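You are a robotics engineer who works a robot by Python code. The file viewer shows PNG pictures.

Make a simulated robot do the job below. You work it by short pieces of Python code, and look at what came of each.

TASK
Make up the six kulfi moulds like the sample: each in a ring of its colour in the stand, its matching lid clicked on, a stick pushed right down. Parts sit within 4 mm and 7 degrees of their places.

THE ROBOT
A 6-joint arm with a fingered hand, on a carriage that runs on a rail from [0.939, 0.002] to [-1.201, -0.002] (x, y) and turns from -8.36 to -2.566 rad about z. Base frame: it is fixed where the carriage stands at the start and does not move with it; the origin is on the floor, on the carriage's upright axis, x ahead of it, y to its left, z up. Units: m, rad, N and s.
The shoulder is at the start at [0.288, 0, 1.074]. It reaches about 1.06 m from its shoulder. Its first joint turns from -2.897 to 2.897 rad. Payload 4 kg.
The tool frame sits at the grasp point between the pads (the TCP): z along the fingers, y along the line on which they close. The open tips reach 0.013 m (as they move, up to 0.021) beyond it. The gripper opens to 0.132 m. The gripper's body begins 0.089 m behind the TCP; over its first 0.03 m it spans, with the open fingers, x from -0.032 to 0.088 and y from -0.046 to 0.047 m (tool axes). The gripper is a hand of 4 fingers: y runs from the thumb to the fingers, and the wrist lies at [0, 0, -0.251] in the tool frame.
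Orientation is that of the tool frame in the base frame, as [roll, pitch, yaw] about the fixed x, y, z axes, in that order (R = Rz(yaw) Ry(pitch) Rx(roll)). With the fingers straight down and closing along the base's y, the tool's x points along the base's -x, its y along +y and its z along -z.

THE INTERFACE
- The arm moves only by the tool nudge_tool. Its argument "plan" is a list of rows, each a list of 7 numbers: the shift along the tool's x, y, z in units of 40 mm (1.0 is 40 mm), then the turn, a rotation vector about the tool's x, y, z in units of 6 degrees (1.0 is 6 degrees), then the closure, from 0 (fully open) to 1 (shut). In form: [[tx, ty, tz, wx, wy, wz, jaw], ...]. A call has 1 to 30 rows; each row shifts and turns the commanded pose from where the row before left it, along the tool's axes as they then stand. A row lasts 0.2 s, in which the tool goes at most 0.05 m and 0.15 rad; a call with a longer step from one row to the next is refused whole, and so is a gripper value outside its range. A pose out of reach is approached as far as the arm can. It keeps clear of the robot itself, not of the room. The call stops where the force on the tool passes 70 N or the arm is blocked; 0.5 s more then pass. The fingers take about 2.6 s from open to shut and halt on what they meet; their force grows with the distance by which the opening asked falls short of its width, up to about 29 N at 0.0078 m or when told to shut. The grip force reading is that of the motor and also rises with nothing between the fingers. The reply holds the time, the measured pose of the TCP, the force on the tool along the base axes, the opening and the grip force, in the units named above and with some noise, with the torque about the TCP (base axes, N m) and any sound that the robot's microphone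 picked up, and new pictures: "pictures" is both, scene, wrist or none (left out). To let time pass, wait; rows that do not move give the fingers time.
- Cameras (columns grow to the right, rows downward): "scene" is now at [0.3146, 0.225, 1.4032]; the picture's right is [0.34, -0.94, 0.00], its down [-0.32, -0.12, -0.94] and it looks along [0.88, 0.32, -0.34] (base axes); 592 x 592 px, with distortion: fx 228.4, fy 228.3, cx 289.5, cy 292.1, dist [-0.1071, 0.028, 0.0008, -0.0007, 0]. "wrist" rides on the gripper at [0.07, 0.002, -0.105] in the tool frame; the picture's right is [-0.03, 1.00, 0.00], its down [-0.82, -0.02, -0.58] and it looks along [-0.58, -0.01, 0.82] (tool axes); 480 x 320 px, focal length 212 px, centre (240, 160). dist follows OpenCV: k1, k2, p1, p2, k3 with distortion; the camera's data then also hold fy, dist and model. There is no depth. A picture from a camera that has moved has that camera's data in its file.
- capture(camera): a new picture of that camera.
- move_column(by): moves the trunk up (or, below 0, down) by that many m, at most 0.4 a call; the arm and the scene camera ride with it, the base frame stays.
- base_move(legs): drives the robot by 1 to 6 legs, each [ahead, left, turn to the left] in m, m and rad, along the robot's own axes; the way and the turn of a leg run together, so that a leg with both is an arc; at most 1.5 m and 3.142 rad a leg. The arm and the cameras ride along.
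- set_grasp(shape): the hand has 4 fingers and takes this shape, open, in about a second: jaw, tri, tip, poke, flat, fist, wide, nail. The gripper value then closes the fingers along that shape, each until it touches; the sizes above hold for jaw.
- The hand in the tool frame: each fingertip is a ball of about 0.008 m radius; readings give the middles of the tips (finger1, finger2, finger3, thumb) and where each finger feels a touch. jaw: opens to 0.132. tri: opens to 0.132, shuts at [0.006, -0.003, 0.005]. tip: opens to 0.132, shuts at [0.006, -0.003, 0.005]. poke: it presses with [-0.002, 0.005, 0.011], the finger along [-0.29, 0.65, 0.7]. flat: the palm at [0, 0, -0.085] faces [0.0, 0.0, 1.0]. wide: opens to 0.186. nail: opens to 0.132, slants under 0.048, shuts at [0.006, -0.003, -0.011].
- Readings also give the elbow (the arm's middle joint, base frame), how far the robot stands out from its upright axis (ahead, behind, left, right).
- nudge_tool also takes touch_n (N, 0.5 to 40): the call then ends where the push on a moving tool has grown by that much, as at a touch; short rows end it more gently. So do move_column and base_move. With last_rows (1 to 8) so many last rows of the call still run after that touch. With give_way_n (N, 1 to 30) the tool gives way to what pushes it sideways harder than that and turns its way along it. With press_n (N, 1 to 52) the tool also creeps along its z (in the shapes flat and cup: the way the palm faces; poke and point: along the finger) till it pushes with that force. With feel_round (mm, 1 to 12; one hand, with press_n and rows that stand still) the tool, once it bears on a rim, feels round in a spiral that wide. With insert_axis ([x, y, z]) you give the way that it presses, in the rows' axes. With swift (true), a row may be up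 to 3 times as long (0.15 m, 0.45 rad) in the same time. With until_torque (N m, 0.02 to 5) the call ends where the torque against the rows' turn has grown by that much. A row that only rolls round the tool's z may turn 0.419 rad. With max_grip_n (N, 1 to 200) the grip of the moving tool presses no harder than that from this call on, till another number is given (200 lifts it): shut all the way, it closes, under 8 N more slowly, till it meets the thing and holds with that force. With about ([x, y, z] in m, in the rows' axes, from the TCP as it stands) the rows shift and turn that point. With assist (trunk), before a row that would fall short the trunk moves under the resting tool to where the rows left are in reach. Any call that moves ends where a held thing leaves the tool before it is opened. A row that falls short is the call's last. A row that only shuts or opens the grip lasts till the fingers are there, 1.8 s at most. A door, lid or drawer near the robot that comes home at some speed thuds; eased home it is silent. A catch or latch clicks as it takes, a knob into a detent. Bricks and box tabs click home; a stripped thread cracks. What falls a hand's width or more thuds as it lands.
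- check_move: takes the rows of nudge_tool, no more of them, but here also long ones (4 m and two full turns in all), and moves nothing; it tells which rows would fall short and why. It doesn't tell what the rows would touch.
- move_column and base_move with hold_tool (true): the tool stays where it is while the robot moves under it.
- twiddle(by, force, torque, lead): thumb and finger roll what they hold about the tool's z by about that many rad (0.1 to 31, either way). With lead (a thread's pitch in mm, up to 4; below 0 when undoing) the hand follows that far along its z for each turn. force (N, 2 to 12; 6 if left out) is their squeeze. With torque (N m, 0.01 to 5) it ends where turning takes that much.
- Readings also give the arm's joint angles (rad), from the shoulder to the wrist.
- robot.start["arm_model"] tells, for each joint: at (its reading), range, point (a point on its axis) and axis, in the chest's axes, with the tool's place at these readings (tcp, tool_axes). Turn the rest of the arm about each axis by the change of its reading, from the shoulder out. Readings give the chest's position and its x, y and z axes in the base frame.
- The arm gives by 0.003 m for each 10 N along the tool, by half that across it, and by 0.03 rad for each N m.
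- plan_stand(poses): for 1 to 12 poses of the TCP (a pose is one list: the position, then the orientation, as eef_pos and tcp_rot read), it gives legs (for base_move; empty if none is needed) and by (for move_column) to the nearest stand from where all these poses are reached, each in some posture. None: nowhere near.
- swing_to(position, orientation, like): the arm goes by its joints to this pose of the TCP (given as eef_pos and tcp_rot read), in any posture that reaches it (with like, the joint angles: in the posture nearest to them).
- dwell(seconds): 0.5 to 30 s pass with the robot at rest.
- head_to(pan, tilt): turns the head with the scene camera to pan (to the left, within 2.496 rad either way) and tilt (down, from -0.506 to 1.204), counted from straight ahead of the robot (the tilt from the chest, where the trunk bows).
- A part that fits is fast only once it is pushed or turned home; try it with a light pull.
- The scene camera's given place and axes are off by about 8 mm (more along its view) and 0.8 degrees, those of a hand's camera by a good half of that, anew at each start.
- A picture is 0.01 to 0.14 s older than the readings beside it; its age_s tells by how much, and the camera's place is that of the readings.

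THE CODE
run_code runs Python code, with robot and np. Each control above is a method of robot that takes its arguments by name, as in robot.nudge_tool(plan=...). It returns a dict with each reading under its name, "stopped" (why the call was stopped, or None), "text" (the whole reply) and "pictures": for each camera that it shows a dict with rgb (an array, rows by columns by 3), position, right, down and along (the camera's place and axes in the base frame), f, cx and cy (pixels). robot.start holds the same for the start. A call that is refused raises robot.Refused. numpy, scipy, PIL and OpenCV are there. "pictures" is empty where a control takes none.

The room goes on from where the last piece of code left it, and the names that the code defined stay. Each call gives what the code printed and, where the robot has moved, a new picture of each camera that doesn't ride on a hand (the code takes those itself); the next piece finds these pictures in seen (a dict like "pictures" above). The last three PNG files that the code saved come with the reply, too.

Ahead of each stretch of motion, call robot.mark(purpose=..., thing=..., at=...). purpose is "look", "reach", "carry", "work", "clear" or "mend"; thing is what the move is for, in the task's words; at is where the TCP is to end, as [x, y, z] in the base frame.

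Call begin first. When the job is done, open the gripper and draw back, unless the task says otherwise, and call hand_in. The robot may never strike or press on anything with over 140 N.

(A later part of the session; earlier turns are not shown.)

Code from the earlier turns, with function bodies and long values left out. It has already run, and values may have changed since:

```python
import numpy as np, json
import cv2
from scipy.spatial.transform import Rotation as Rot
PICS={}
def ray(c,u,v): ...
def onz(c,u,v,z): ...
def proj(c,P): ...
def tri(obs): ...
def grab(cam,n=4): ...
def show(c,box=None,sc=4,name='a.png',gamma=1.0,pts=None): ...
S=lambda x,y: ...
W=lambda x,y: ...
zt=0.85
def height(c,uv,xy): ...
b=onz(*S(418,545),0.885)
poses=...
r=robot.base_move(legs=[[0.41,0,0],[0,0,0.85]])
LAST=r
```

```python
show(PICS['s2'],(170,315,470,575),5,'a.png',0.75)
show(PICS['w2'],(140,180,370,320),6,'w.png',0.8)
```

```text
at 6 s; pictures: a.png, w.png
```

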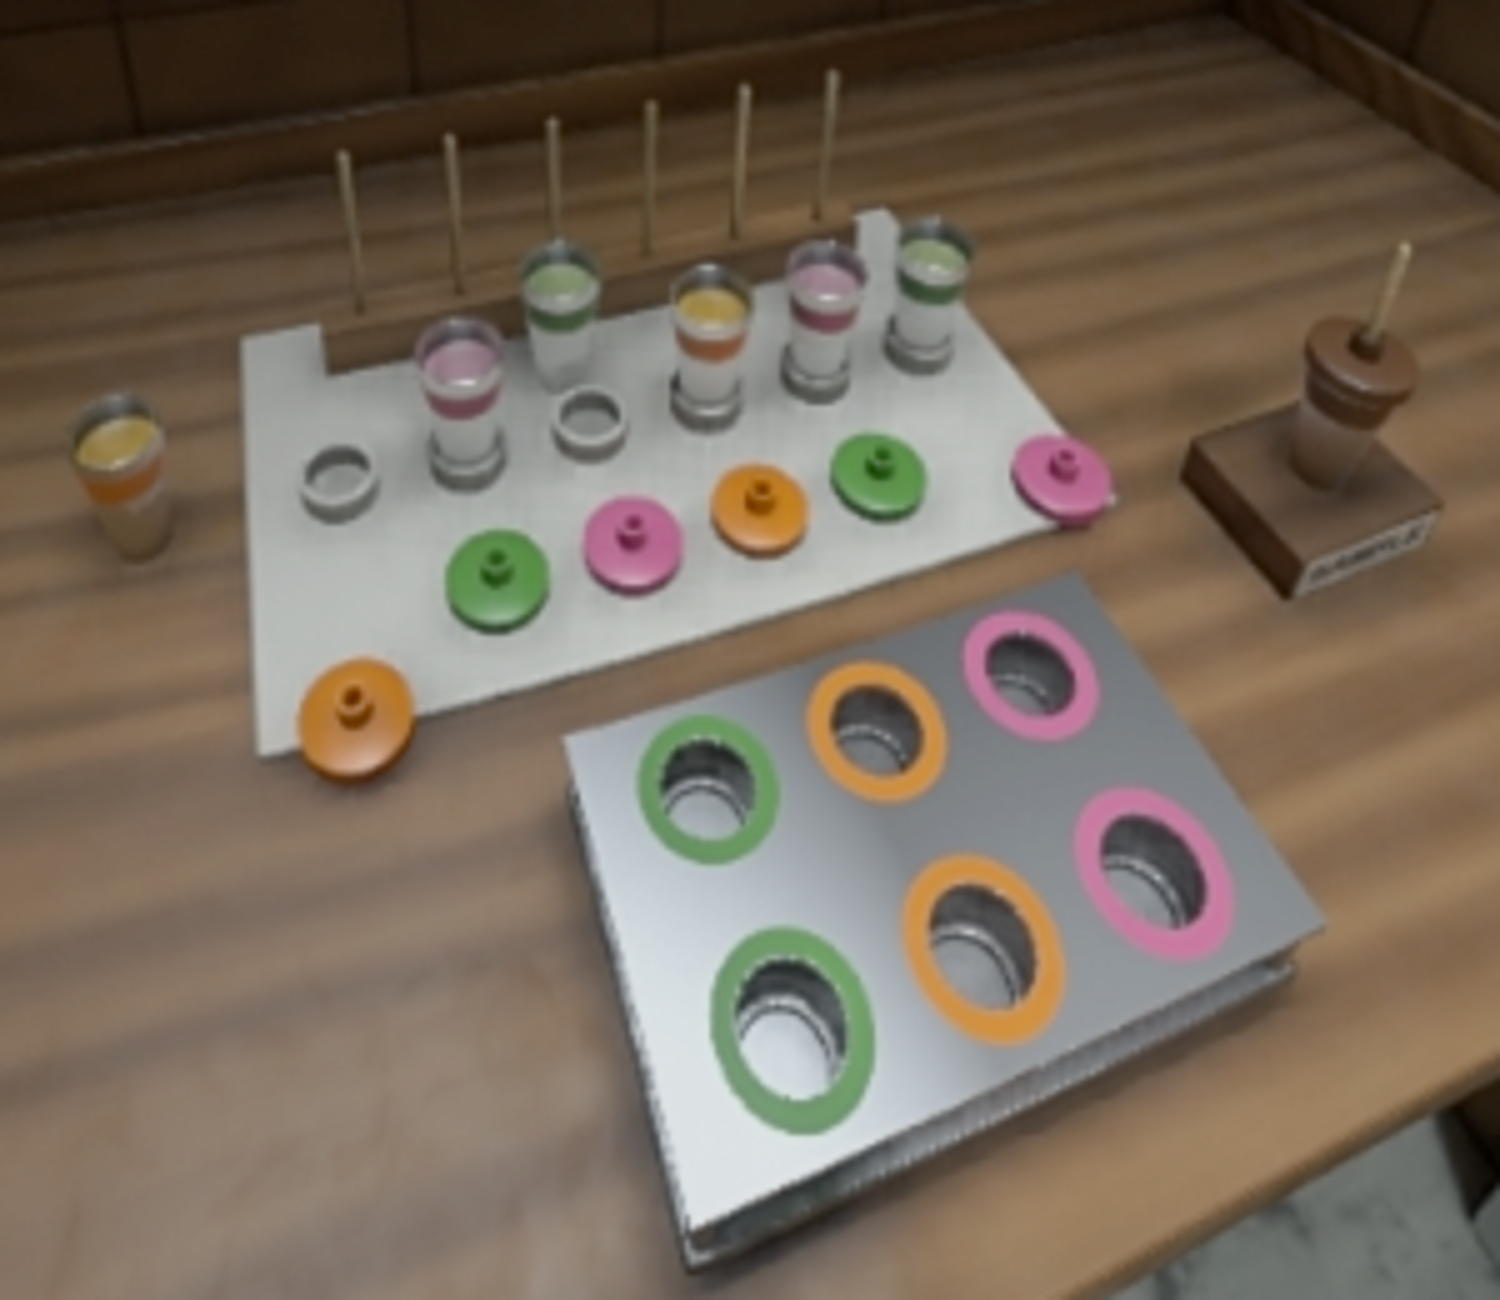

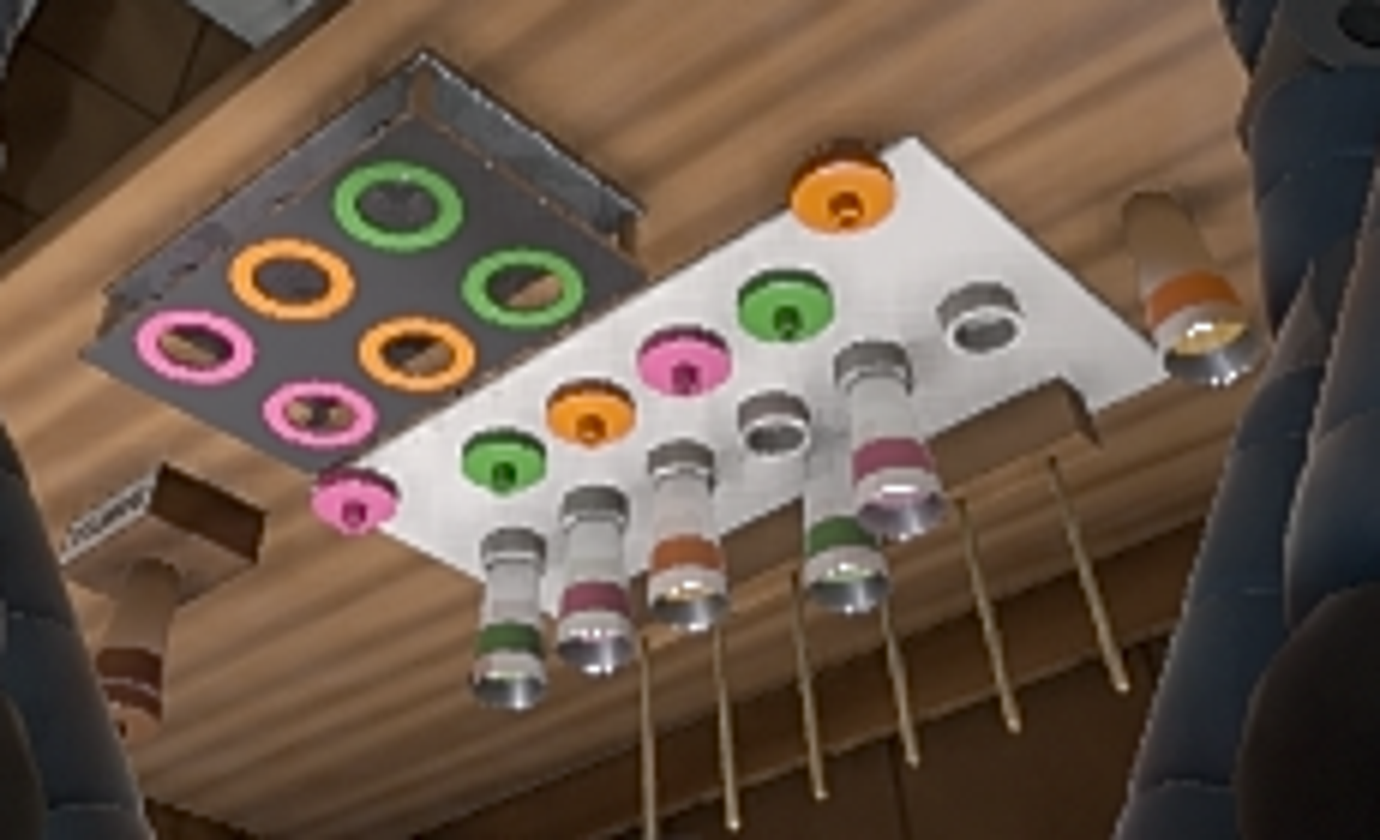

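```python
S=lambda x,y:(PICS['s2'],170+x/5-.5,315+y/5-.5)
W=lambda x,y:(PICS['w2'],140+x/6-.5,180+y/6-.5)
F={'Gn':((792,1030),(398,206)),'Gf':((708,789),(523,288)),'On':((984,949),(291,279)),'Of':((877,731),(417,353)),'Pn':((1155,874),(195,347)),'Pf':((1031,676),(319,413)),
'bossO1':((353,698),(847,213)),'bossG1':((496,560),(788,326)),'bossP1':((633,524),(686,381)),'bossO2':((761,491),(592,434)),'bossG2':((882,456),(504,482)),'bossP2':((1067,458),(354,521)),
'mO1':((118,432),(1210,350)),'mP1':((460,357),(902,508)),'mG1':((560,275),(846,585)),'mO2':((712,300),(689,603)),'mP2':((827,274),(595,646)),'mG2':((934,249),(510,685)),
'st1':((344,153),(1122,688)),'st2':((450,137),(1014,729)),'st3':((553,121),(913,763)),'st4':((652,104),(822,795)),'st5':((744,88),(733,826)),
'sb1':((361,312),(1052,458)),'sb2':((461,294),(960,500)),'sb4':((647,255),(795,572)),
'cloth':((259,755),(915,137)),'cloth2':((241,340),(1165,380)),'ring1':((338,476),(983,324)),'ring3':((589,417),(775,433)),'standbase':((690,1268),(424,50)),'standtop':((690,1232),(412,113)),'sampleblock':((1287,597),(165,463)),'blockbottom':((327,377),(1063,378))}
P0={}
for n,(a,b) in F.items():
    P0[n],e=tri([S(*a),W(*b)]);print(n,P0[n],e)
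print('ring outer dia',np.linalg.norm(onz(*S(638,790),0.897)-onz(*S(779,790),0.897)),'inner',np.linalg.norm(onz(*S(660,790),0.897)-onz(*S(755,790),0.897)))
print('lid dia',np.linalg.norm(onz(*S(446,580),0.857)-onz(*S(550,580),0.857)))
print('mould top dia',np.linalg.norm(onz(*S(417,357),0.93)-onz(*S(504,357),0.93)))
print('mould bottom dia',np.linalg.norm(onz(*S(107,535),0.85)-onz(*S(170,535),0.85)))
print('boss dia',np.linalg.norm(onz(*S(481,560),0.87)-onz(*S(513,560),0.87)))
print('wall',onz(*S(600,150),0.85))
print('sample',tri([(PICS['s1'],1258/5-.5,290+63/5-.5),S(1404,245)]),tri([(PICS['s1'],1261/5-.5,290+135/5-.5),S(1372,335)]),tri([(PICS['s1'],1263/5-.5,290+154/5-.5),S(1361,358)]))
```

```text
Gn [0.5526 0.5389 0.9001] [array([-1.5, -1.8]), array([-1.1, -0.4])]
Gf [0.5541 0.6203 0.8982] [array([-0.9, -1. ]), array([-0.7, -0.3])]
On [0.6284 0.5391 0.8997] [array([-1.6, -1.7]), array([-1.1, -0.4])]
Of [0.6298 0.6208 0.8976] [array([-1., -1.]), array([-0.8, -0.3])]
Pn [0.7023 0.5387 0.9015] [array([-1.9, -1.7]), array([-1.3, -0.3])]
Pf [0.7048 0.62   0.8985] [array([-1.1, -1. ]), array([-0.8, -0.3])]
bossO1 [0.422  0.7088 0.8757] [array([0.1, 0.1]), array([0.1, 0. ])]
bossG1 [0.4984 0.761  0.8739] [array([0., 0.]), array([0.1, 0. ])]
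bossP1 [0.5707 0.7631 0.8721] [array([-0.1, -0.1]), array([-0.1, -0. ])]
bossO2 [0.6409 0.7617 0.8741] [array([-0.3, -0.4]), array([-0.3, -0.2])]
bossG2 [0.7134 0.7629 0.8736] [array([-0.5, -0.4]), array([-0.4, -0.2])]
bossP2 [0.8083 0.7281 0.8756] [array([-0.8, -0.6]), array([-0.7, -0.3])]
mO1 [0.324  0.8381 0.9316] [array([0.1, 0.2]), array([0.2, 0.1])]
mP1 [0.4973 0.8373 0.9398] [array([-0.3, -0.4]), array([-0.4, -0.3])]
mG1 [0.5642 0.8816 0.9402] [array([-0.1, -0.1]), array([-0.1, -0.1])]
mO2 [0.6405 0.8398 0.939 ] [array([-0.3, -0.3]), array([-0.3, -0.2])]
mP2 [0.7111 0.8391 0.9398] [array([-0.4, -0.4]), array([-0.4, -0.3])]
mG2 [0.7817 0.8398 0.9397] [array([-0.6, -0.6]), array([-0.6, -0.4])]
st1 [0.4543 0.941  1.0049] [array([0.3, 0.3]), array([0.4, 0.3])]
st2 [0.5147 0.9382 1.0068] [array([0.1, 0.1]), array([0.1, 0.1])]
st3 [0.5764 0.9391 1.0058] [array([ 0., -0.]), array([ 0., -0.])]
st4 [0.6395 0.9439 1.0034] [array([-0.2, -0.2]), array([-0.2, -0.2])]
st5 [0.6996 0.9413 1.0049] [array([-0.1, -0.1]), array([-0.1, -0.1])]
sb1 [0.4526 0.9365 0.8898] [array([0.2, 0.2]), array([0.2, 0.1])]
sb2 [0.5141 0.9362 0.8901] [array([-0. , -0.1]), array([-0.1, -0.1])]
sb4 [0.6381 0.9422 0.8863] [array([-0.1, -0.2]), array([-0.2, -0.1])]
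cloth [0.3774 0.7065 0.8565] [array([-0.2, -0.3]), array([-0.2, -0.1])]
cloth2 [0.3799 0.9498 0.8698] [array([0.7, 0.9]), array([1. , 0.6])]
ring1 [0.4272 0.8384 0.8672] [array([0.1, 0.2]), array([0.2, 0.1])]
ring3 [0.569  0.8392 0.8693] [array([-0.1, -0.1]), array([-0.1, -0. ])]
standbase [0.5056 0.5065 0.8592] [array([-1. , -1.7]), array([-0.8, -0.3])]
standtop [0.5028 0.5037 0.9019] [array([-1.1, -1.8]), array([-0.9, -0.3])]
sampleblock [0.8791 0.6322 0.8516] [array([-1.2, -0.8]), array([-0.8, -0.2])]
blockbottom [0.4268 0.9211 0.8588] [array([-0. , -0.1]), array([-0.1, -0. ])]
ring outer dia 0.05655852468230785 inner 0.038103679326775636
lid dia 0.05272980075431527
mould top dia 0.04681001162289184
mould bottom dia 0.034254501760111654
boss dia 0.01609754127631777
wall [0.6561 1.1085 0.85  ]
sample (array([0.8992, 0.6521, 1.0583]), [array([ 0.2, -0.2]), array([-0.4,  0.1])]) (array([0.9025, 0.6546, 1.0005]), [array([ 0.6, -0.5]), array([-1.2,  0.1])]) (array([0.9066, 0.6574, 0.9818]), [array([ 0.5, -0.4]), array([-1. ,  0.1])])
at 6 s; pictures: none, as the robot has not moved
```

```python
def Rof(r): return Rot.from_euler('xyz',r['tcp_rot']).as_matrix()
def Rdown(yaw): return Rot.from_euler('xyz',[np.pi,0,yaw]).as_matrix()
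def cur(): return np.array(LAST['eef_pos'],float),Rof(LAST)
JAW=[0.0]
def jw(w): return float(np.clip(1-w/0.132,0,1))
def mkrows(wps,R1=None,jaw=None,vmax=0.045,acc=0.016,blend=0.03,rotwin=(0,1),jawwin=(0,1),vend=0.0,p0=None,R0=None):
    """smooth path through waypoints; rotation and jaw are spread over a window of the path length"""
    if p0 is None: p0,R0=cur()
    if R1 is None: R1=R0
    j0=JAW[0]; j1=j0 if jaw is None else jaw
    pts=[p0]+[np.array(w,float) for w in wps]
    dense=[pts[0]]
    for i in range(1,len(pts)-1):
        a,b,c=pts[i-1],pts[i],pts[i+1]
        la,lc=np.linalg.norm(b-a),np.linalg.norm(c-b)
        bl=blend[i-1] if isinstance(blend,(list,tuple)) else blend
        s=b+(a-b)/la*min(bl,la*(0.95 if i==1 else 0.5)); e=b+(c-b)/lc*min(bl,lc*(0.95 if i==len(pts)-2 else 0.5))
        for t in np.linspace(0,1,20): dense.append((1-t)**2*s+2*t*(1-t)*b+t*t*e)
    dense.append(pts[-1]); dense=np.array(dense)
    sl=np.r_[0,np.cumsum(np.linalg.norm(np.diff(dense,axis=0),axis=1))]; L=max(sl[-1],1e-6)
    rv=Rot.from_matrix(R0.T@R1).as_rotvec()
    def win(u,w): return np.clip((u-w[0])/(w[1]-w[0]),0,1)
    for n in range(1,200):
        k=np.arange(n)+0.5
        v=np.minimum(np.minimum(acc*k,acc*(n-k)+vend),vmax)
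        if v.sum()<L: continue
        u=np.r_[0,np.cumsum(v)]/v.sum()
        if np.linalg.norm(rv)*np.diff(win(u,rotwin)).max()<=0.145: break
    P=np.stack([np.interp(u*L,sl,dense[:,i]) for i in range(3)],1)
    Rs=[R0@Rot.from_rotvec(rv*f).as_matrix() for f in win(u,rotwin)]
    rows=[]
    for i in range(n):
        t=Rs[i].T@(P[i+1]-P[i])/0.04; w=Rot.from_matrix(Rs[i].T@Rs[i+1]).as_rotvec()/np.radians(6)
        rows.append([float(x) for x in np.r_[t,w,j0+(j1-j0)*win(u[i+1],jawwin)]])
    return rows
KEYS=['clock','eef_pos','tcp_rot','force','moment','width','grip_force','fingertips']
def rep(r):
    skip=('joint angles','elbow','trunk','robot x','stands out','chest','head pan','shape')
    print(' | '.join(l for l in r['text'].split('\n') if not l.startswith(skip)), '| STOPPED:' if r['stopped'] else '', r['stopped'] or '')
def run(rows,**kw):
    global LAST
    assert len(rows)<=30,len(rows)
    r=robot.nudge_tool(plan=rows,**kw); LAST=r; JAW[0]=rows[-1][6]; rep(r); return r
def go(wps,R1=None,jaw=None,kw={},**k): return run(mkrows(wps,R1,jaw,**k),**kw)
def snap(name,n=3,cam='wrist'):
    c=grab(cam,n); c['tcp']=cur(); PICS[name]=c; return c
PICS['w2']['tcp']=cur()
rows=mkrows([[0.30,0.60,1.13]],Rdown(np.pi),jw(0.10))
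print(len(rows)); print(robot.check_move(plan=rows)['text'])
rows=mkrows([[0.30,0.60,1.13],[0.32,0.84,1.0],[0.32,0.84,0.92]],Rdown(np.pi),jw(0.10))
print(len(rows)); print(robot.check_move(plan=rows)['text'])
```

```text
10
would fall short: row 1, 2, 3, 4, 5, 6, 7, 8, 9, 10 (row 1: the arm would meet the robot's body; short by 0.006 m and 0.017 rad; the last pose is in reach with the trunk moved by -0.05 m; with assist the robot looks for a place from which the rows are in reach)
fingertips at the last pose, as now bent (base frame): [[0.281, 0.673, 1.124], [0.317, 0.673, 1.124], [0.317, 0.525, 1.124], [0.281, 0.525, 1.124]]
17
would fall short: row 1, 2, 3, 4, 5, 6, 7, 8, 9, 10, 11, 12, 13, 14, 15, 16, 17 (row 1: the arm would meet the robot's body; short by 0.007 m and 0.017 rad; another posture of the arm reaches the last pose; with assist the robot looks for a place from which the rows are in reach)
fingertips at the last pose, as now bent (base frame): [[0.301, 0.912, 0.914], [0.337, 0.912, 0.914], [0.337, 0.764, 0.914], [0.301, 0.764, 0.914]]
at 6 s; pictures: scene
```

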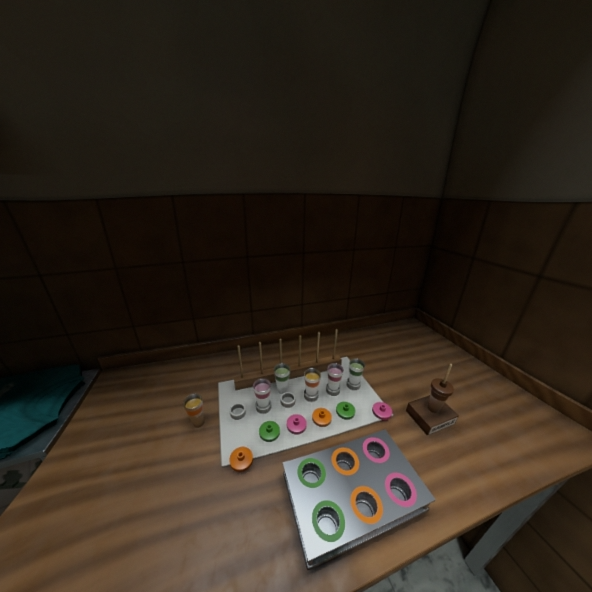

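```python
for wps in ([[0.235,0.36,1.25],[0.28,0.55,1.25],[0.31,0.68,1.12]],
            [[0.23,0.34,1.26],[0.29,0.56,1.26],[0.32,0.70,1.12]],
            [[0.23,0.335,1.32],[0.32,0.60,1.32],[0.32,0.72,1.12]],
            [[0.235,0.36,1.25],[0.35,0.58,1.25],[0.36,0.70,1.12]],
            [[0.23,0.34,1.28],[0.36,0.58,1.28],[0.40,0.68,1.12]],
           ):
    rows=mkrows(wps,Rdown(np.pi),jw(0.10),blend=0.08)
    print(wps,len(rows)); print(robot.check_move(plan=rows)['text'].split('\n')[0])
```

```text
[[0.235, 0.36, 1.25], [0.28, 0.55, 1.25], [0.31, 0.68, 1.12]] 13
would fall short: row 9, 10, 11, 12, 13 (row 9: the arm would meet the robot's body; short by 0.011 m and 0.017 rad; the last pose is in reach with the trunk moved by 0.15 m; with assist the robot looks for a place from which the rows are in reach)
[[0.23, 0.34, 1.26], [0.29, 0.56, 1.26], [0.32, 0.7, 1.12]] 14
would fall short: row 10, 11, 12, 13, 14 (row 10: the arm would meet the robot's body; short by 0.024 m and 0.035 rad; the last pose is in reach with the trunk moved by 0.15 m; with assist the robot looks for a place from which the rows are in reach)
[[0.23, 0.335, 1.32], [0.32, 0.6, 1.32], [0.32, 0.72, 1.12]] 17
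would fall short: row 12, 13, 14, 15, 16, 17 (row 12: the arm would meet the robot's body; short by 0.027 m and 0.035 rad; the last pose is in reach with the trunk moved by 0.15 m; with assist the robot looks for a place from which the rows are in reach)
[[0.235, 0.36, 1.25], [0.35, 0.58, 1.25], [0.36, 0.7, 1.12]] 14
would fall short: row 12, 13, 14 (row 12: the arm would meet the robot's body; short by 0.029 m and 0.052 rad; the last pose is in reach with the trunk moved by 0.15 m; with assist the robot looks for a place from which the rows are in reach)
[[0.23, 0.34, 1.28], [0.36, 0.58, 1.28], [0.4, 0.68, 1.12]] 15
every row is in reach
at 6 s; pictures: scene
```

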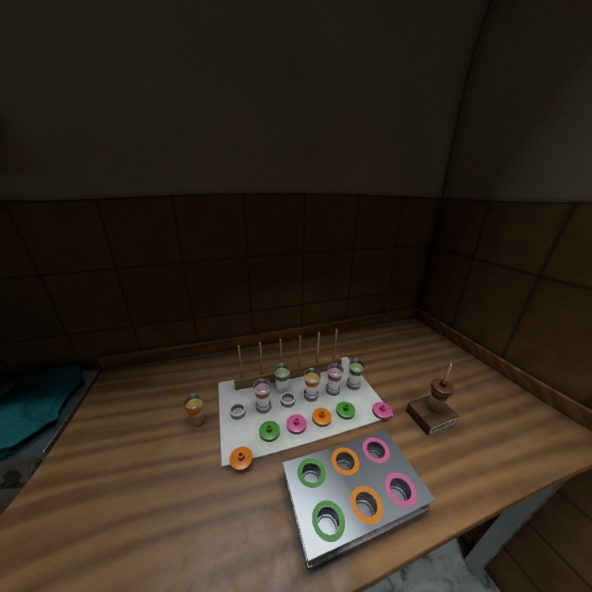

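```python
def longrows(seq,p0=None,R0=None):
    if p0 is None: p0,R0=cur()
    rows=[];p,R=p0,R0
    for q,yaw in seq:
        R1=Rdown(yaw);q=np.array(q,float)
        rows.append([float(x) for x in np.r_[R.T@(q-p)/0.04,Rot.from_matrix(R.T@R1).as_rotvec()/np.radians(6),0.3]]);p,R=q,R1
    return rows
pi=np.pi
pre=[([0.23,0.34,1.28],-2.4),([0.36,0.58,1.28],-2.8),([0.40,0.68,1.12],pi)]
for seq in ([([0.32,0.84,1.0],pi),([0.32,0.84,0.92],pi),([0.32,0.84,1.02],pi),([0.628,0.62,1.02],pi),([0.628,0.62,0.93],pi)],
            [([0.42,0.71,0.86],pi),([0.42,0.71,0.98],pi),([0.628,0.54,0.98],pi),([0.628,0.54,0.93],pi),([0.55,0.54,0.93],pi),([0.704,0.54,0.93],pi),([0.704,0.54,1.12],pi),([0.55,0.54,1.12],pi)],
            [([0.45,0.94,1.12],pi),([0.45,0.94,0.98],pi),([0.45,0.94,1.12],pi),([0.765,0.94,1.12],pi),([0.765,0.94,0.98],pi)]):
    print(robot.check_move(plan=longrows(pre+seq))['text'].split('\n')[0])
```

```text
would fall short: row 4, 5, 6, 7 (row 4: the arm would meet the robot's body; short by 0.206 m and 0.0 rad; another posture of the arm reaches the last pose; with assist the robot looks for a place from which the rows are in reach)
would fall short: row 4, 5 (row 4: the arm would meet the robot's body; short by 0.232 m and 0.0 rad; another posture of the arm reaches the last pose; with assist the robot looks for a place from which the rows are in reach)
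would fall short: row 4, 5, 6, 7 (row 4: the arm would meet the robot's body; short by 0.247 m and 0.0 rad; another posture of the arm reaches the last pose; with assist the robot looks for a place from which the rows are in reach)
at 6 s; pictures: scene
```

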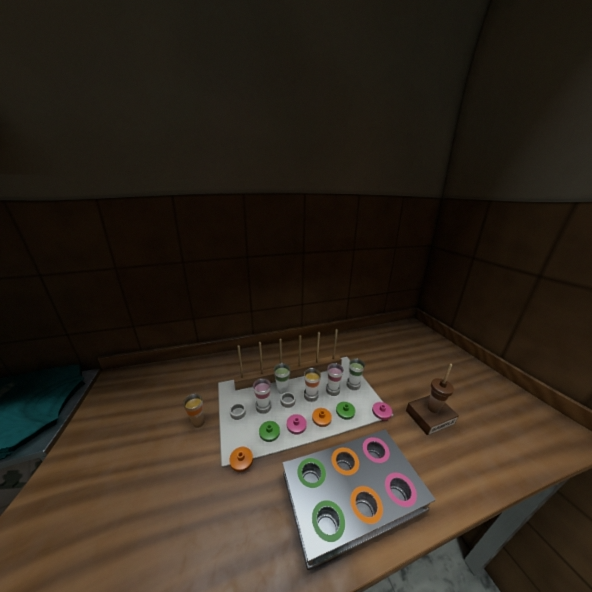

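```python
sh=np.array(LAST['chest position']);hd=0.847
def pol(rel,r,z): return [sh[0]+r*np.cos(hd+rel),sh[1]+r*np.sin(hd+rel),z]
pre=[([0.23,0.34,1.28],-2.4),([0.36,0.58,1.30],-2.8),([0.60,0.70,1.25],pi)]
for r_,z in [(0.68,0.92),(0.72,0.98),(0.72,1.1),(0.53,0.86),(0.53,1.0),(0.33,0.93),(0.33,1.1),(0.62,1.05),(0.47,0.98)]:
    rels=np.arange(0.3,1.31,0.05)
    seq=[(pol(a,r_,z),pi) for a in rels]
    t=robot.check_move(plan=longrows(pre+seq))['text'].split('\n')[0]
    import re
    m=re.search(r'row (\d+)',t)
    print(r_,z,'limit',rels[int(m.group(1))-4] if m else None,t[-150:] if m and int(m.group(1))<=4 else '')
# platform height from the two wrist pictures is not observable; measure its gap in the present picture
for z in (0.8,0.85,0.9): print(z,onz(PICS['w2'],376/2,351/2,z),onz(PICS['w2'],345/2,178/2,z))
print(onz(PICS['w2'],376/2,372/2,0.852),onz(PICS['w2'],500/2,272/2,0.852))
```

```text
0.68 0.92 limit None 
0.72 0.98 limit None 
0.72 1.1 limit None 
0.53 0.86 limit 1.2999999999999998 
0.53 1.0 limit 1.0999999999999999 
0.33 0.93 limit 1.15 
0.33 1.1 limit 1.1999999999999997 
0.62 1.05 limit 1.1999999999999997 
0.47 0.98 limit 1.15 
0.8 [0.5616 0.4638 0.8   ] [0.3901 0.2806 0.8   ]
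0.85 [0.522  0.4445 0.85  ] [0.3684 0.2803 0.85  ]
0.9 [0.4825 0.4252 0.9   ] [0.3466 0.28   0.9   ]
[0.5493 0.4671 0.852 ] [0.3244 0.4663 0.852 ]
at 6 s; pictures: scene
```

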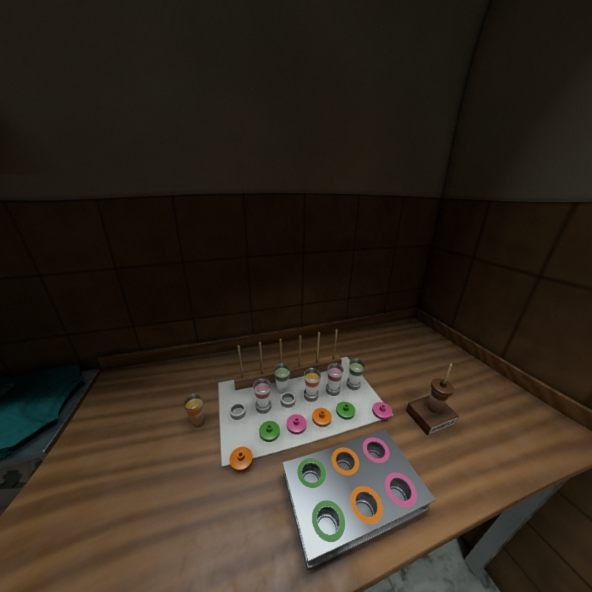

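```python
rows=mkrows([[0.235,0.35,1.28],[0.39,0.56,1.28],[0.48,0.64,1.10]],Rdown(np.pi),0.0,blend=0.09)
t=robot.check_move(plan=rows)['text'].split('\n')[0];print(t)
if t.startswith('every'):
    robot.mark(purpose='reach',thing='first pink mould',at=[0.497,0.84,0.925])
    run(rows)
    snap('w3'); show(PICS['w3'],None,3,'w.png',0.8)
```

```text
every row is in reach
clock: 9.2 | eef_pos: [0.4789, 0.6386, 1.0978] | tcp_rot: [-3.138, -0.001, -3.138] | force: [-0.5, 0.0, 0.0] | moment: [0.01, -0.03, -0.02] | width: 0.1318 | grip_force: 0.1 | fingertips: [[0.018, 0.074, 0.0052], [-0.018, 0.0736, 0.0056], [-0.0191, -0.0736, 0.0048], [0.018, -0.074, 0.0052]] | joints allow a turn about the tool's z of: [2.618, -3.142]
at 9 s; pictures: scene, w.png
```

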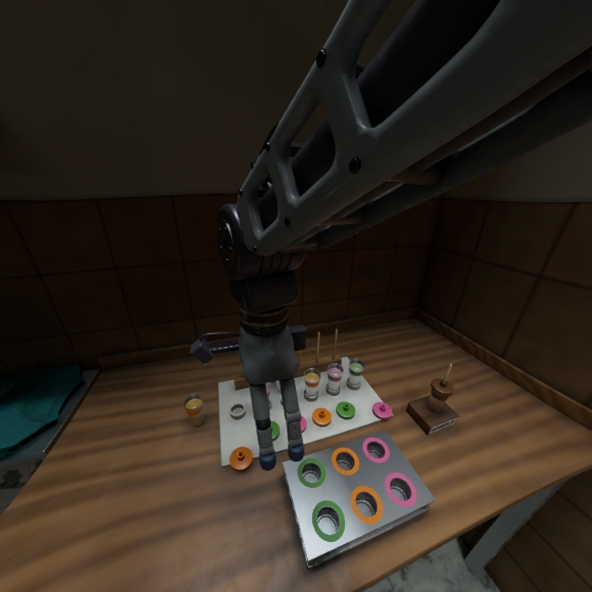

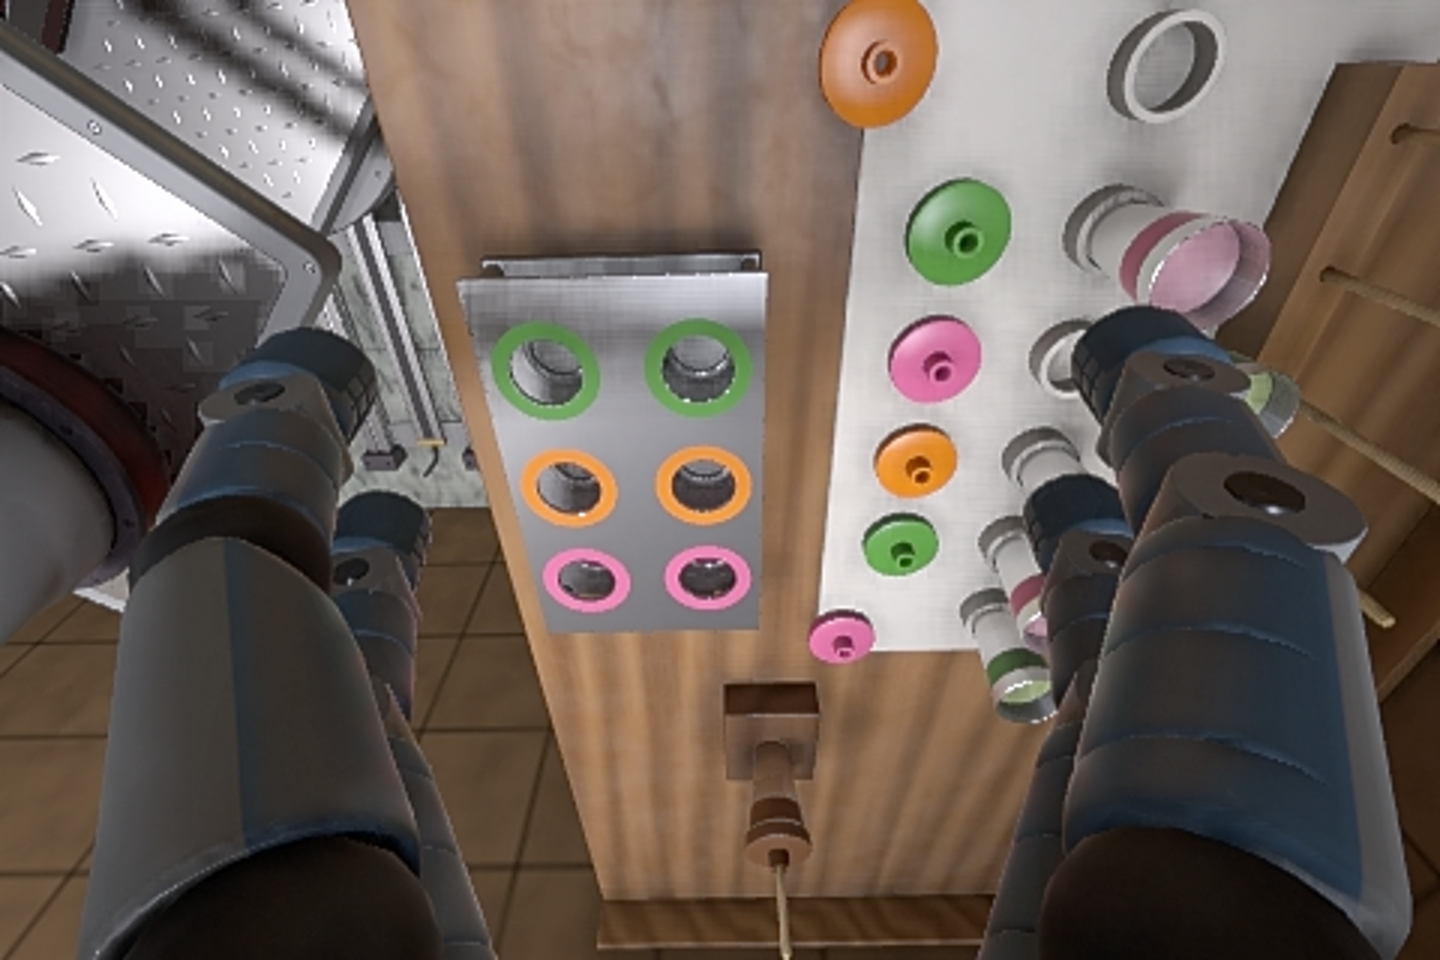

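```python
from scipy.ndimage import map_coordinates, label
from scipy.optimize import least_squares
def chroma(c,col):
    a=c['rgb'].astype(float);R,G,B=a[...,0],a[...,1],a[...,2]
    if col=='G': return G-(R+B)/2
    if col=='O': return R-B
    if col=='P': return (R+B)/2-G
def circ(C,r,n=72):
    t=np.linspace(0,2*np.pi,n,endpoint=False);return np.array(C)+r*np.c_[np.cos(t),np.sin(t),0*t]
def edgepts(img,uv,rng=3.0,sign=-1,ming=4):
    """strongest gradient (sign -1: falls outward) along normals of closed curve uv"""
    T=np.roll(uv,-1,0)-np.roll(uv,1,0);N=np.c_[T[:,1],-T[:,0]];N/=np.linalg.norm(N,axis=1)[:,None]
    if np.mean(np.sum(N*(uv-uv.mean(0)),1))<0:N=-N
    s=np.arange(-rng-1,rng+1.01,0.1);out=[]
    for p,n in zip(uv,N):
        q=p+s[:,None]*n
        if q.min()<1 or q[:,0].max()>img.shape[1]-2 or q[:,1].max()>img.shape[0]-2: continue
        if img.ndim==2:
            v=map_coordinates(img,[q[:,1],q[:,0]],order=1); g=sign*(v[14:]-v[:-14]) if sign else np.abs(v[14:]-v[:-14])
        else:
            v=np.stack([map_coordinates(img[...,k],[q[:,1],q[:,0]],order=1) for k in range(3)],1); g=np.linalg.norm(v[14:]-v[:-14],axis=1)
        ss=s[7:-7];i=np.argmax(g)
        if g[i]<ming or i==0 or i==len(g)-1: continue
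        m=(np.abs(ss-ss[i])<=1.2)&(g>0.5*g[i]);w=g[m]-0.5*g[i]
        out.append(p+n*np.sum(ss[m]*w)/w.sum())
    return np.array(out)
def ellpts(e,n=72):
    (x,y),(a,b),an=e;t=np.linspace(0,2*np.pi,n,endpoint=False);an=np.radians(an)
    return np.c_[x+a/2*np.cos(t)*np.cos(an)-b/2*np.sin(t)*np.sin(an),y+a/2*np.cos(t)*np.sin(an)+b/2*np.sin(t)*np.cos(an)]
def ringedge(c,C,r,col):
    img=chroma(c,col);uv=proj(c,circ(C,r))
    for rng in (4,2,1.5):
        e=edgepts(img,uv,rng);uv=ellpts(cv2.fitEllipse(e.astype(np.float32)))
    return e
RN=['Gn','Gf','On','Of','Pn','Pf']
R0={'Gn':(.55,.541),'Gf':(.55,.622),'On':(.627,.541),'Of':(.627,.622),'Pn':(.704,.541),'Pf':(.704,.622)}
EDG={}
for pn in ['s0','s1','w1','s2','w2','w3']:
    for n in RN:
        EDG[pn,n]=ringedge(PICS[pn],[*R0[n],0.897],0.0295,n[0])
show(PICS['w3'],(150,90,270,220),8,'w.png',0.9,np.vstack([EDG['w3',n] for n in RN]))
show(PICS['s2'],(280,420,440,560),7,'a.png',0.9,np.vstack([EDG['s2',n] for n in RN]))
show(PICS['w2'],(140,190,260,270),8,'b.png',0.9,np.vstack([EDG['w2',n] for n in RN]))
```

```text
at 9 s; pictures: w.png, a.png, b.png
```

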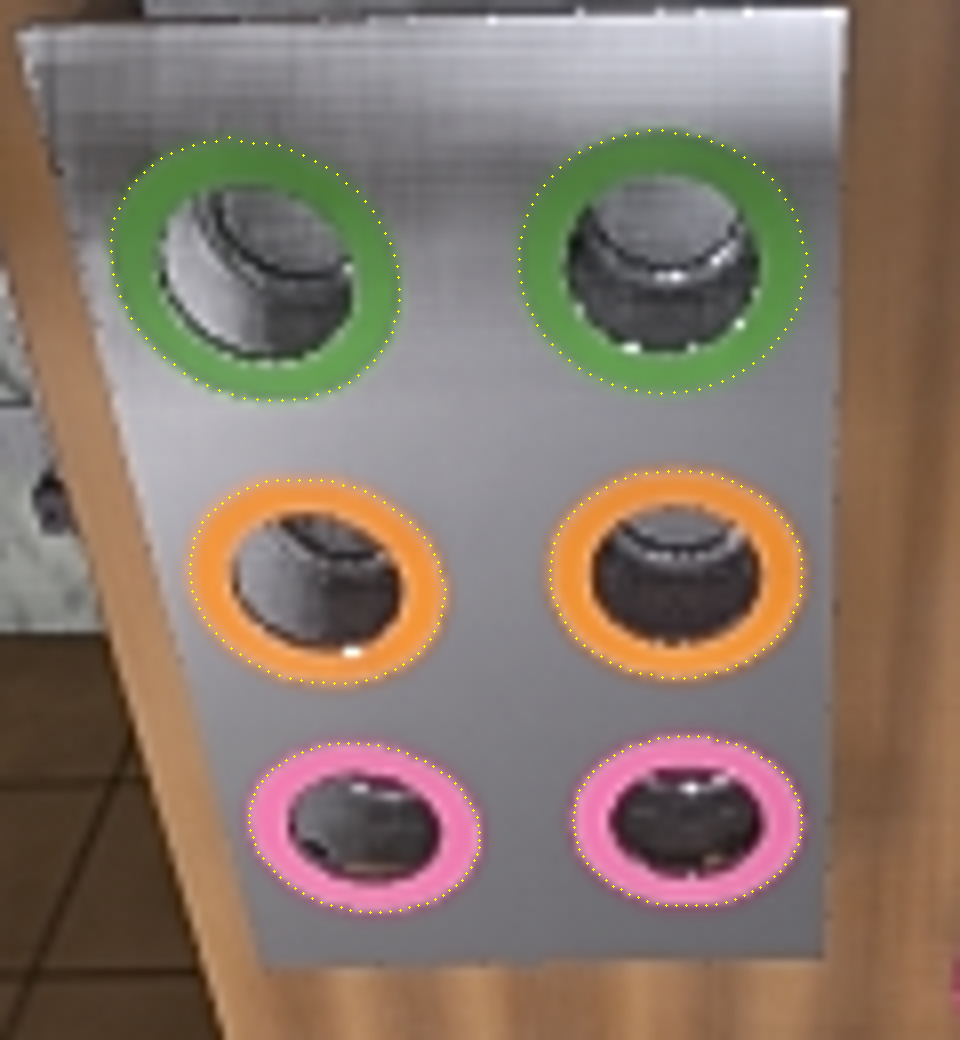

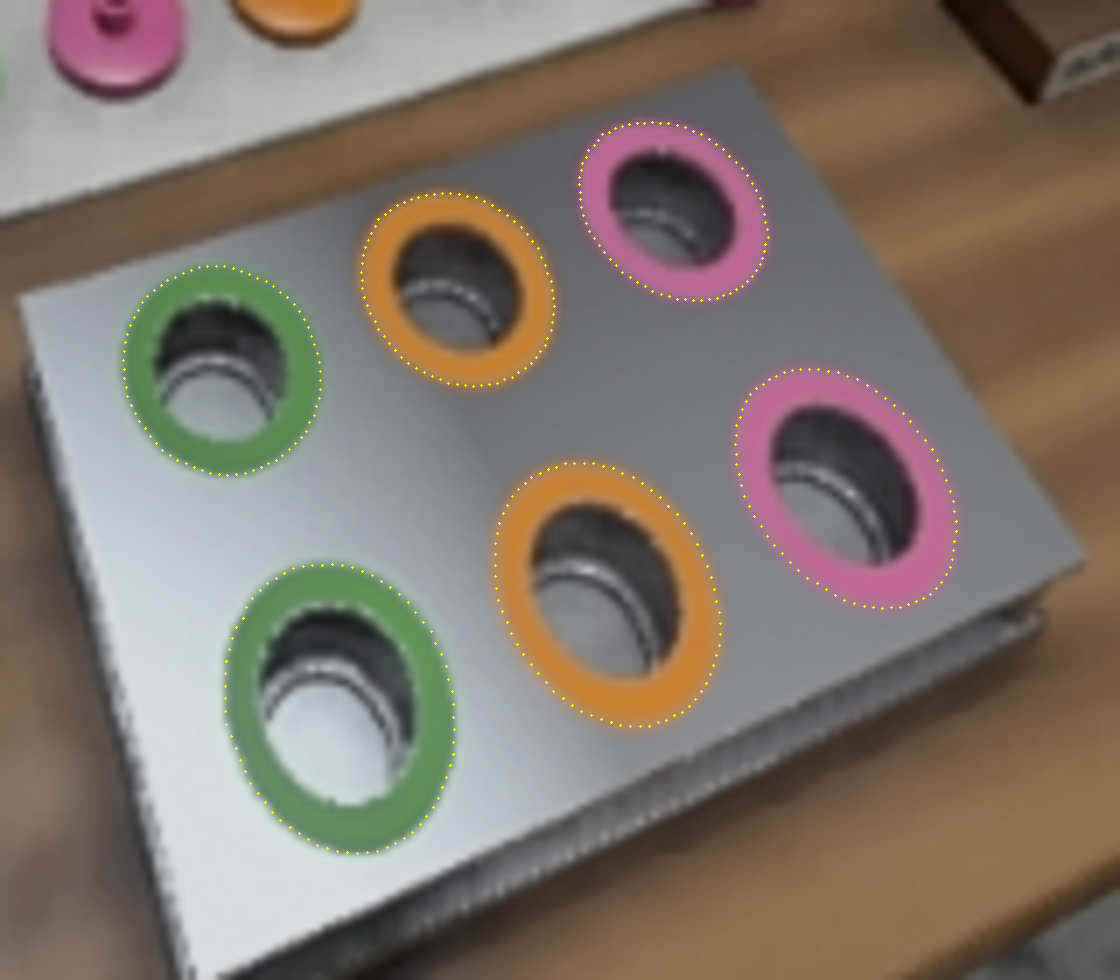

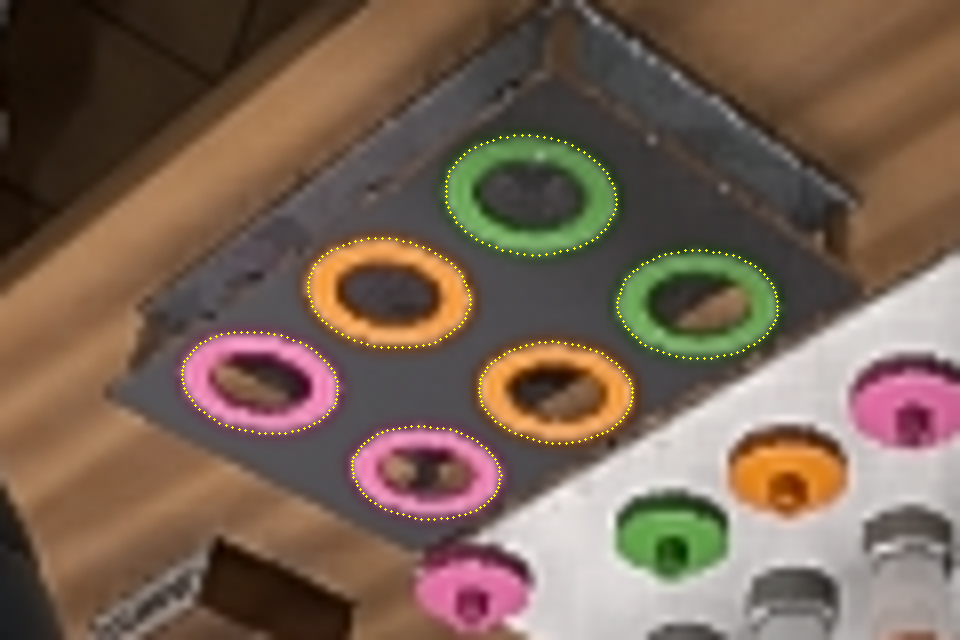

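```python
def adj(c,e):
    """camera with mount error e=(dp[3], drot[3]) in its own axes"""
    M=np.c_[c['right'],c['down'],c['along']];U,_,Vt=np.linalg.svd(M);M=U@Vt
    d=dict(c);d['position']=np.array(c['position'])+M@e[:3];M2=M@Rot.from_rotvec(e[3:6]).as_matrix()
    d['right'],d['down'],d['along']=M2.T;return d
def norm_uv(c,uv):
    uv=np.asarray(uv,float).reshape(-1,2)
    if c.get('dist') is not None:
        K=np.array([[c['f'],0,c['cx']],[0,c.get('fy',c['f']),c['cy']],[0,0,1]])
        return cv2.undistortPointsIter(uv[:,None,:],K,np.array(c['dist'],float),None,None,(3,100,1e-10))[:,0]
    return (uv-[c['cx'],c['cy']])/c['f']
def onzN(c,n,z):
    d=c['along']+n[:,:1]*c['right']+n[:,1:]*c['down'];return c['position']+d*((z-c['position'][2])/d[:,2:])
def circres(c,uv,C,r,n=None):
    """pixel distance of edge points from the projected level circle"""
    if n is None:n=norm_uv(c,uv)
    f=lambda n:np.linalg.norm(onzN(c,n,C[2])[:,:2]-np.array(C[:2]),axis=1)-r
    f0=f(n);h=1e-4;g=np.hypot(f(n+[h,0])-f0,f(n+[0,h])-f0)/h/c['f']
    return f0/g
PTS={}
for n,(a,b) in F.items():
    if n.startswith(('boss','st','cloth','m')) and n not in('standbase','standtop','cloth2'):
        PTS[n]=[('s2',)+S(*a)[1:],('w2',)+W(*b)[1:]]
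for n,p in {'bossO1':(883,62),'bossG1':(966,241),'bossP1':(940,371),'bossO2':(920,472),'bossG2':(904,556),'bossP2':(844,649),'mP1':(1210,272),'mG2':(1026,696),'st3':(1386,622)}.items():
    if n!='st3':PTS[n].append(('w3',p[0]/3-.5,p[1]/3-.5))
def BA(EDG,PTS,extra=None,verbose=True):
    pn=sorted({k[0] for k in EDG}|{o[0] for v in PTS.values() for o in v}); ptn=list(PTS)
    NU={k:norm_uv(PICS[k[0]],v) for k,v in EDG.items()}
    x0=np.r_[np.zeros(12),np.array([R0[n] for n in RN]).ravel(),0.897,0.0295,np.zeros(6*len(pn)),np.array([P0[n] for n in ptn]).ravel()]
    def cams(x): return {p:adj(PICS[p],(x[:6] if p[0]=='w' else x[6:12])+x[26+6*i:32+6*i]) for i,p in enumerate(pn)}
    def res(x):
        C=cams(x);o=[x[:3]/0.004,x[3:6]/0.007,x[6:9]/0.008,x[9:12]/0.012]
        for i,p in enumerate(pn):
            k=3 if p in('s0','s1','w1') else 1
            o+=[x[26+6*i:29+6*i]/(0.0003*k),x[29+6*i:32+6*i]/(0.0008*k)]
        for (p,n),e in EDG.items():
            i=RN.index(n);o.append(circres(C[p],e,[x[12+2*i],x[13+2*i],x[24]],x[25],NU[p,n])/0.6)
        b=26+6*len(pn)
        for i,n in enumerate(ptn):
            for p,u,v in PTS[n]:o.append((proj(C[p],x[b+3*i:b+3*i+3])[0]-[u,v])/0.5)
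        if extra:o.append(extra(x))
        return np.concatenate(o)
    s=least_squares(res,x0,x_scale=0.001,loss='soft_l1',f_scale=2);x=s.x
    sd=np.sqrt(np.diag(np.linalg.inv(s.jac.T@s.jac)))
    b=26+6*len(pn);C=cams(x)
    if verbose:
        print('wrist',x[:6],sd[:6]);print('scene',x[6:12],sd[6:12])
        for i,n in enumerate(RN):print(n,x[12+2*i:14+2*i],sd[12+2*i:14+2*i])
        print('z,r',x[24:26],sd[24:26])
        for i,p in enumerate(pn):print(p,x[26+6*i:32+6*i],'rms',[round(float(np.sqrt(np.mean(circres(C[p],e,[x[12+2*RN.index(k[1])],x[13+2*RN.index(k[1])],x[24]],x[25])**2))),2) for k,e in EDG.items() if k[0]==p])
        for i,n in enumerate(ptn):print(n,x[b+3*i:b+3*i+3],[np.round(proj(C[p],x[b+3*i:b+3*i+3])[0]-[u,v],1) for p,u,v in PTS[n]])
    global EW,ES,RING,RZ,PW
    EW,ES=x[:6].copy(),x[6:12].copy();RING={n:x[12+2*i:14+2*i].copy() for i,n in enumerate(RN)};RZ=x[24];PW={n:x[b+3*i:b+3*i+3].copy() for i,n in enumerate(ptn)}
BA(EDG,PTS)
def cam(n): return adj(PICS[n],EW if n[0]=='w' else ES)
```

```text
wrist [-0.0009  0.002   0.0013  0.0105  0.0042  0.0065] [0.0012 0.0024 0.0031 0.0016 0.002  0.0022]
scene [-0.0042 -0.0046  0.0138 -0.0193  0.0027 -0.0004] [0.0012 0.0037 0.0018 0.0025 0.0028 0.0021]
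Gn [0.554  0.5444] [0.001 0.001]
Gf [0.5543 0.6249] [0.0011 0.0011]
On [0.6294 0.544 ] [0.0011 0.001 ]
Of [0.6295 0.6243] [0.0012 0.0012]
Pn [0.7046 0.5435] [0.0011 0.0011]
Pf [0.7046 0.6238] [0.0012 0.0012]
z,r [0.8914 0.0286] [0.0038 0.0001]
s0 [ 0.0003 -0.0003 -0.0002  0.0003  0.0006 -0.0035] rms [0.13, 0.17, 0.1, 0.15, 0.22, 0.3]
s1 [ 0.0001 -0.0001 -0.      0.0002  0.0006 -0.0028] rms [0.17, 0.16, 0.13, 0.19, 0.25, 0.33]
s2 [-0.0001  0.      0.     -0.0001 -0.0001  0.0006] rms [0.43, 0.33, 0.2, 0.17, 0.22, 0.13]
w1 [ 0.0004  0.0003  0.0001  0.0011 -0.0008 -0.0003] rms [0.33, 0.32, 0.32, 0.3, 0.44, 0.41]
w2 [-0.      0.0001 -0.0002 -0.0005  0.0003  0.0001] rms [0.25, 0.27, 0.26, 0.31, 0.35, 0.36]
w3 [-0.     -0.0002  0.0002  0.0005 -0.0001  0.    ] rms [0.25, 0.21, 0.19, 0.19, 0.08, 0.15]
bossO1 [0.4204 0.7114 0.8713] [array([0.1, 0.5]), array([0.7, 0.3]), array([0.1, 0.2])]
bossG1 [0.4972 0.7627 0.8688] [array([0.4, 0.3]), array([0.5, 0.3]), array([ 0. , -0.1])]
bossP1 [0.5682 0.7616 0.8694] [array([0.4, 0.6]), array([0.1, 0.5]), array([ 0.2, -0.2])]
bossO2 [0.6375 0.7605 0.8699] [array([0. , 0.4]), array([0.1, 0.2]), array([0.2, 0.1])]
bossG2 [0.7086 0.7605 0.8692] [array([-0.1,  0.6]), array([-0. ,  0.1]), array([0.3, 0.2])]
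bossP2 [0.8041 0.7269 0.8691] [array([-0.2,  0.5]), array([-0.2,  0. ]), array([0.3, 0.3])]
mO1 [0.3241 0.8401 0.9275] [array([0.1, 0.2]), array([0.2, 0.1])]
mP1 [0.4968 0.8447 0.9317] [array([-0.2, -1.2]), array([ 1. , -0.3]), array([-0.4,  0.2])]
mG1 [0.5617 0.879  0.9365] [array([0.2, 0.2]), array([0.2, 0.1])]
mO2 [0.6374 0.8379 0.9346] [array([0.1, 0.1]), array([0.2, 0.1])]
mP2 [0.7071 0.8369 0.9349] [array([0.1, 0.1]), array([0.1, 0.1])]
mG2 [0.7749 0.8344 0.936 ] [array([-0.1,  0.3]), array([-0.2,  0.1]), array([0.2, 0. ])]
st1 [0.4536 0.9372 1.0015] [array([0.3, 0.3]), array([0.3, 0.2])]
st2 [0.5128 0.9332 1.0037] [array([0.2, 0.2]), array([0.2, 0.1])]
st3 [0.5731 0.933  1.0027] [array([0.2, 0.2]), array([0.2, 0.1])]
st4 [0.6346 0.9365 1.0004] [array([0.1, 0.1]), array([0.1, 0. ])]
st5 [0.6935 0.9338 1.0014] [array([0.2, 0.2]), array([0.3, 0.1])]
cloth [0.3764 0.7097 0.8512] [array([0.1, 0.1]), array([0.1, 0.1])]
at 9 s; pictures: none, as the robot has not moved
```

```python
robot.mark(purpose='reach',thing='first pink mould',at=[0.497,0.84,0.925])
go([[0.497,0.80,1.06],[0.497,0.838,1.0]],Rdown(np.pi),jw(0.066),blend=0.05)
snap('w4'); show(PICS['w4'],None,3,'w.png',0.8)
snap('s4',4,'scene'); show(PICS['s4'],(170,270,420,480),5,'a.png',0.75)
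```

```text
clock: 11.3 | eef_pos: [0.4977, 0.8369, 1.0031] | tcp_rot: [3.141, 0.001, 3.137] | force: [0.1, 0.4, -0.3] | moment: [-0.01, 0.0, 0.02] | width: 0.0643 | grip_force: 0.0 | fingertips: [[0.0189, 0.0366, 0.0052], [-0.0185, 0.0369, 0.0052], [-0.0182, -0.0367, 0.0046], [0.018, -0.0426, 0.0039]] | joints allow a turn about the tool's z of: [2.793, -3.142]
at 11 s; pictures: scene, w.png, a.png
```

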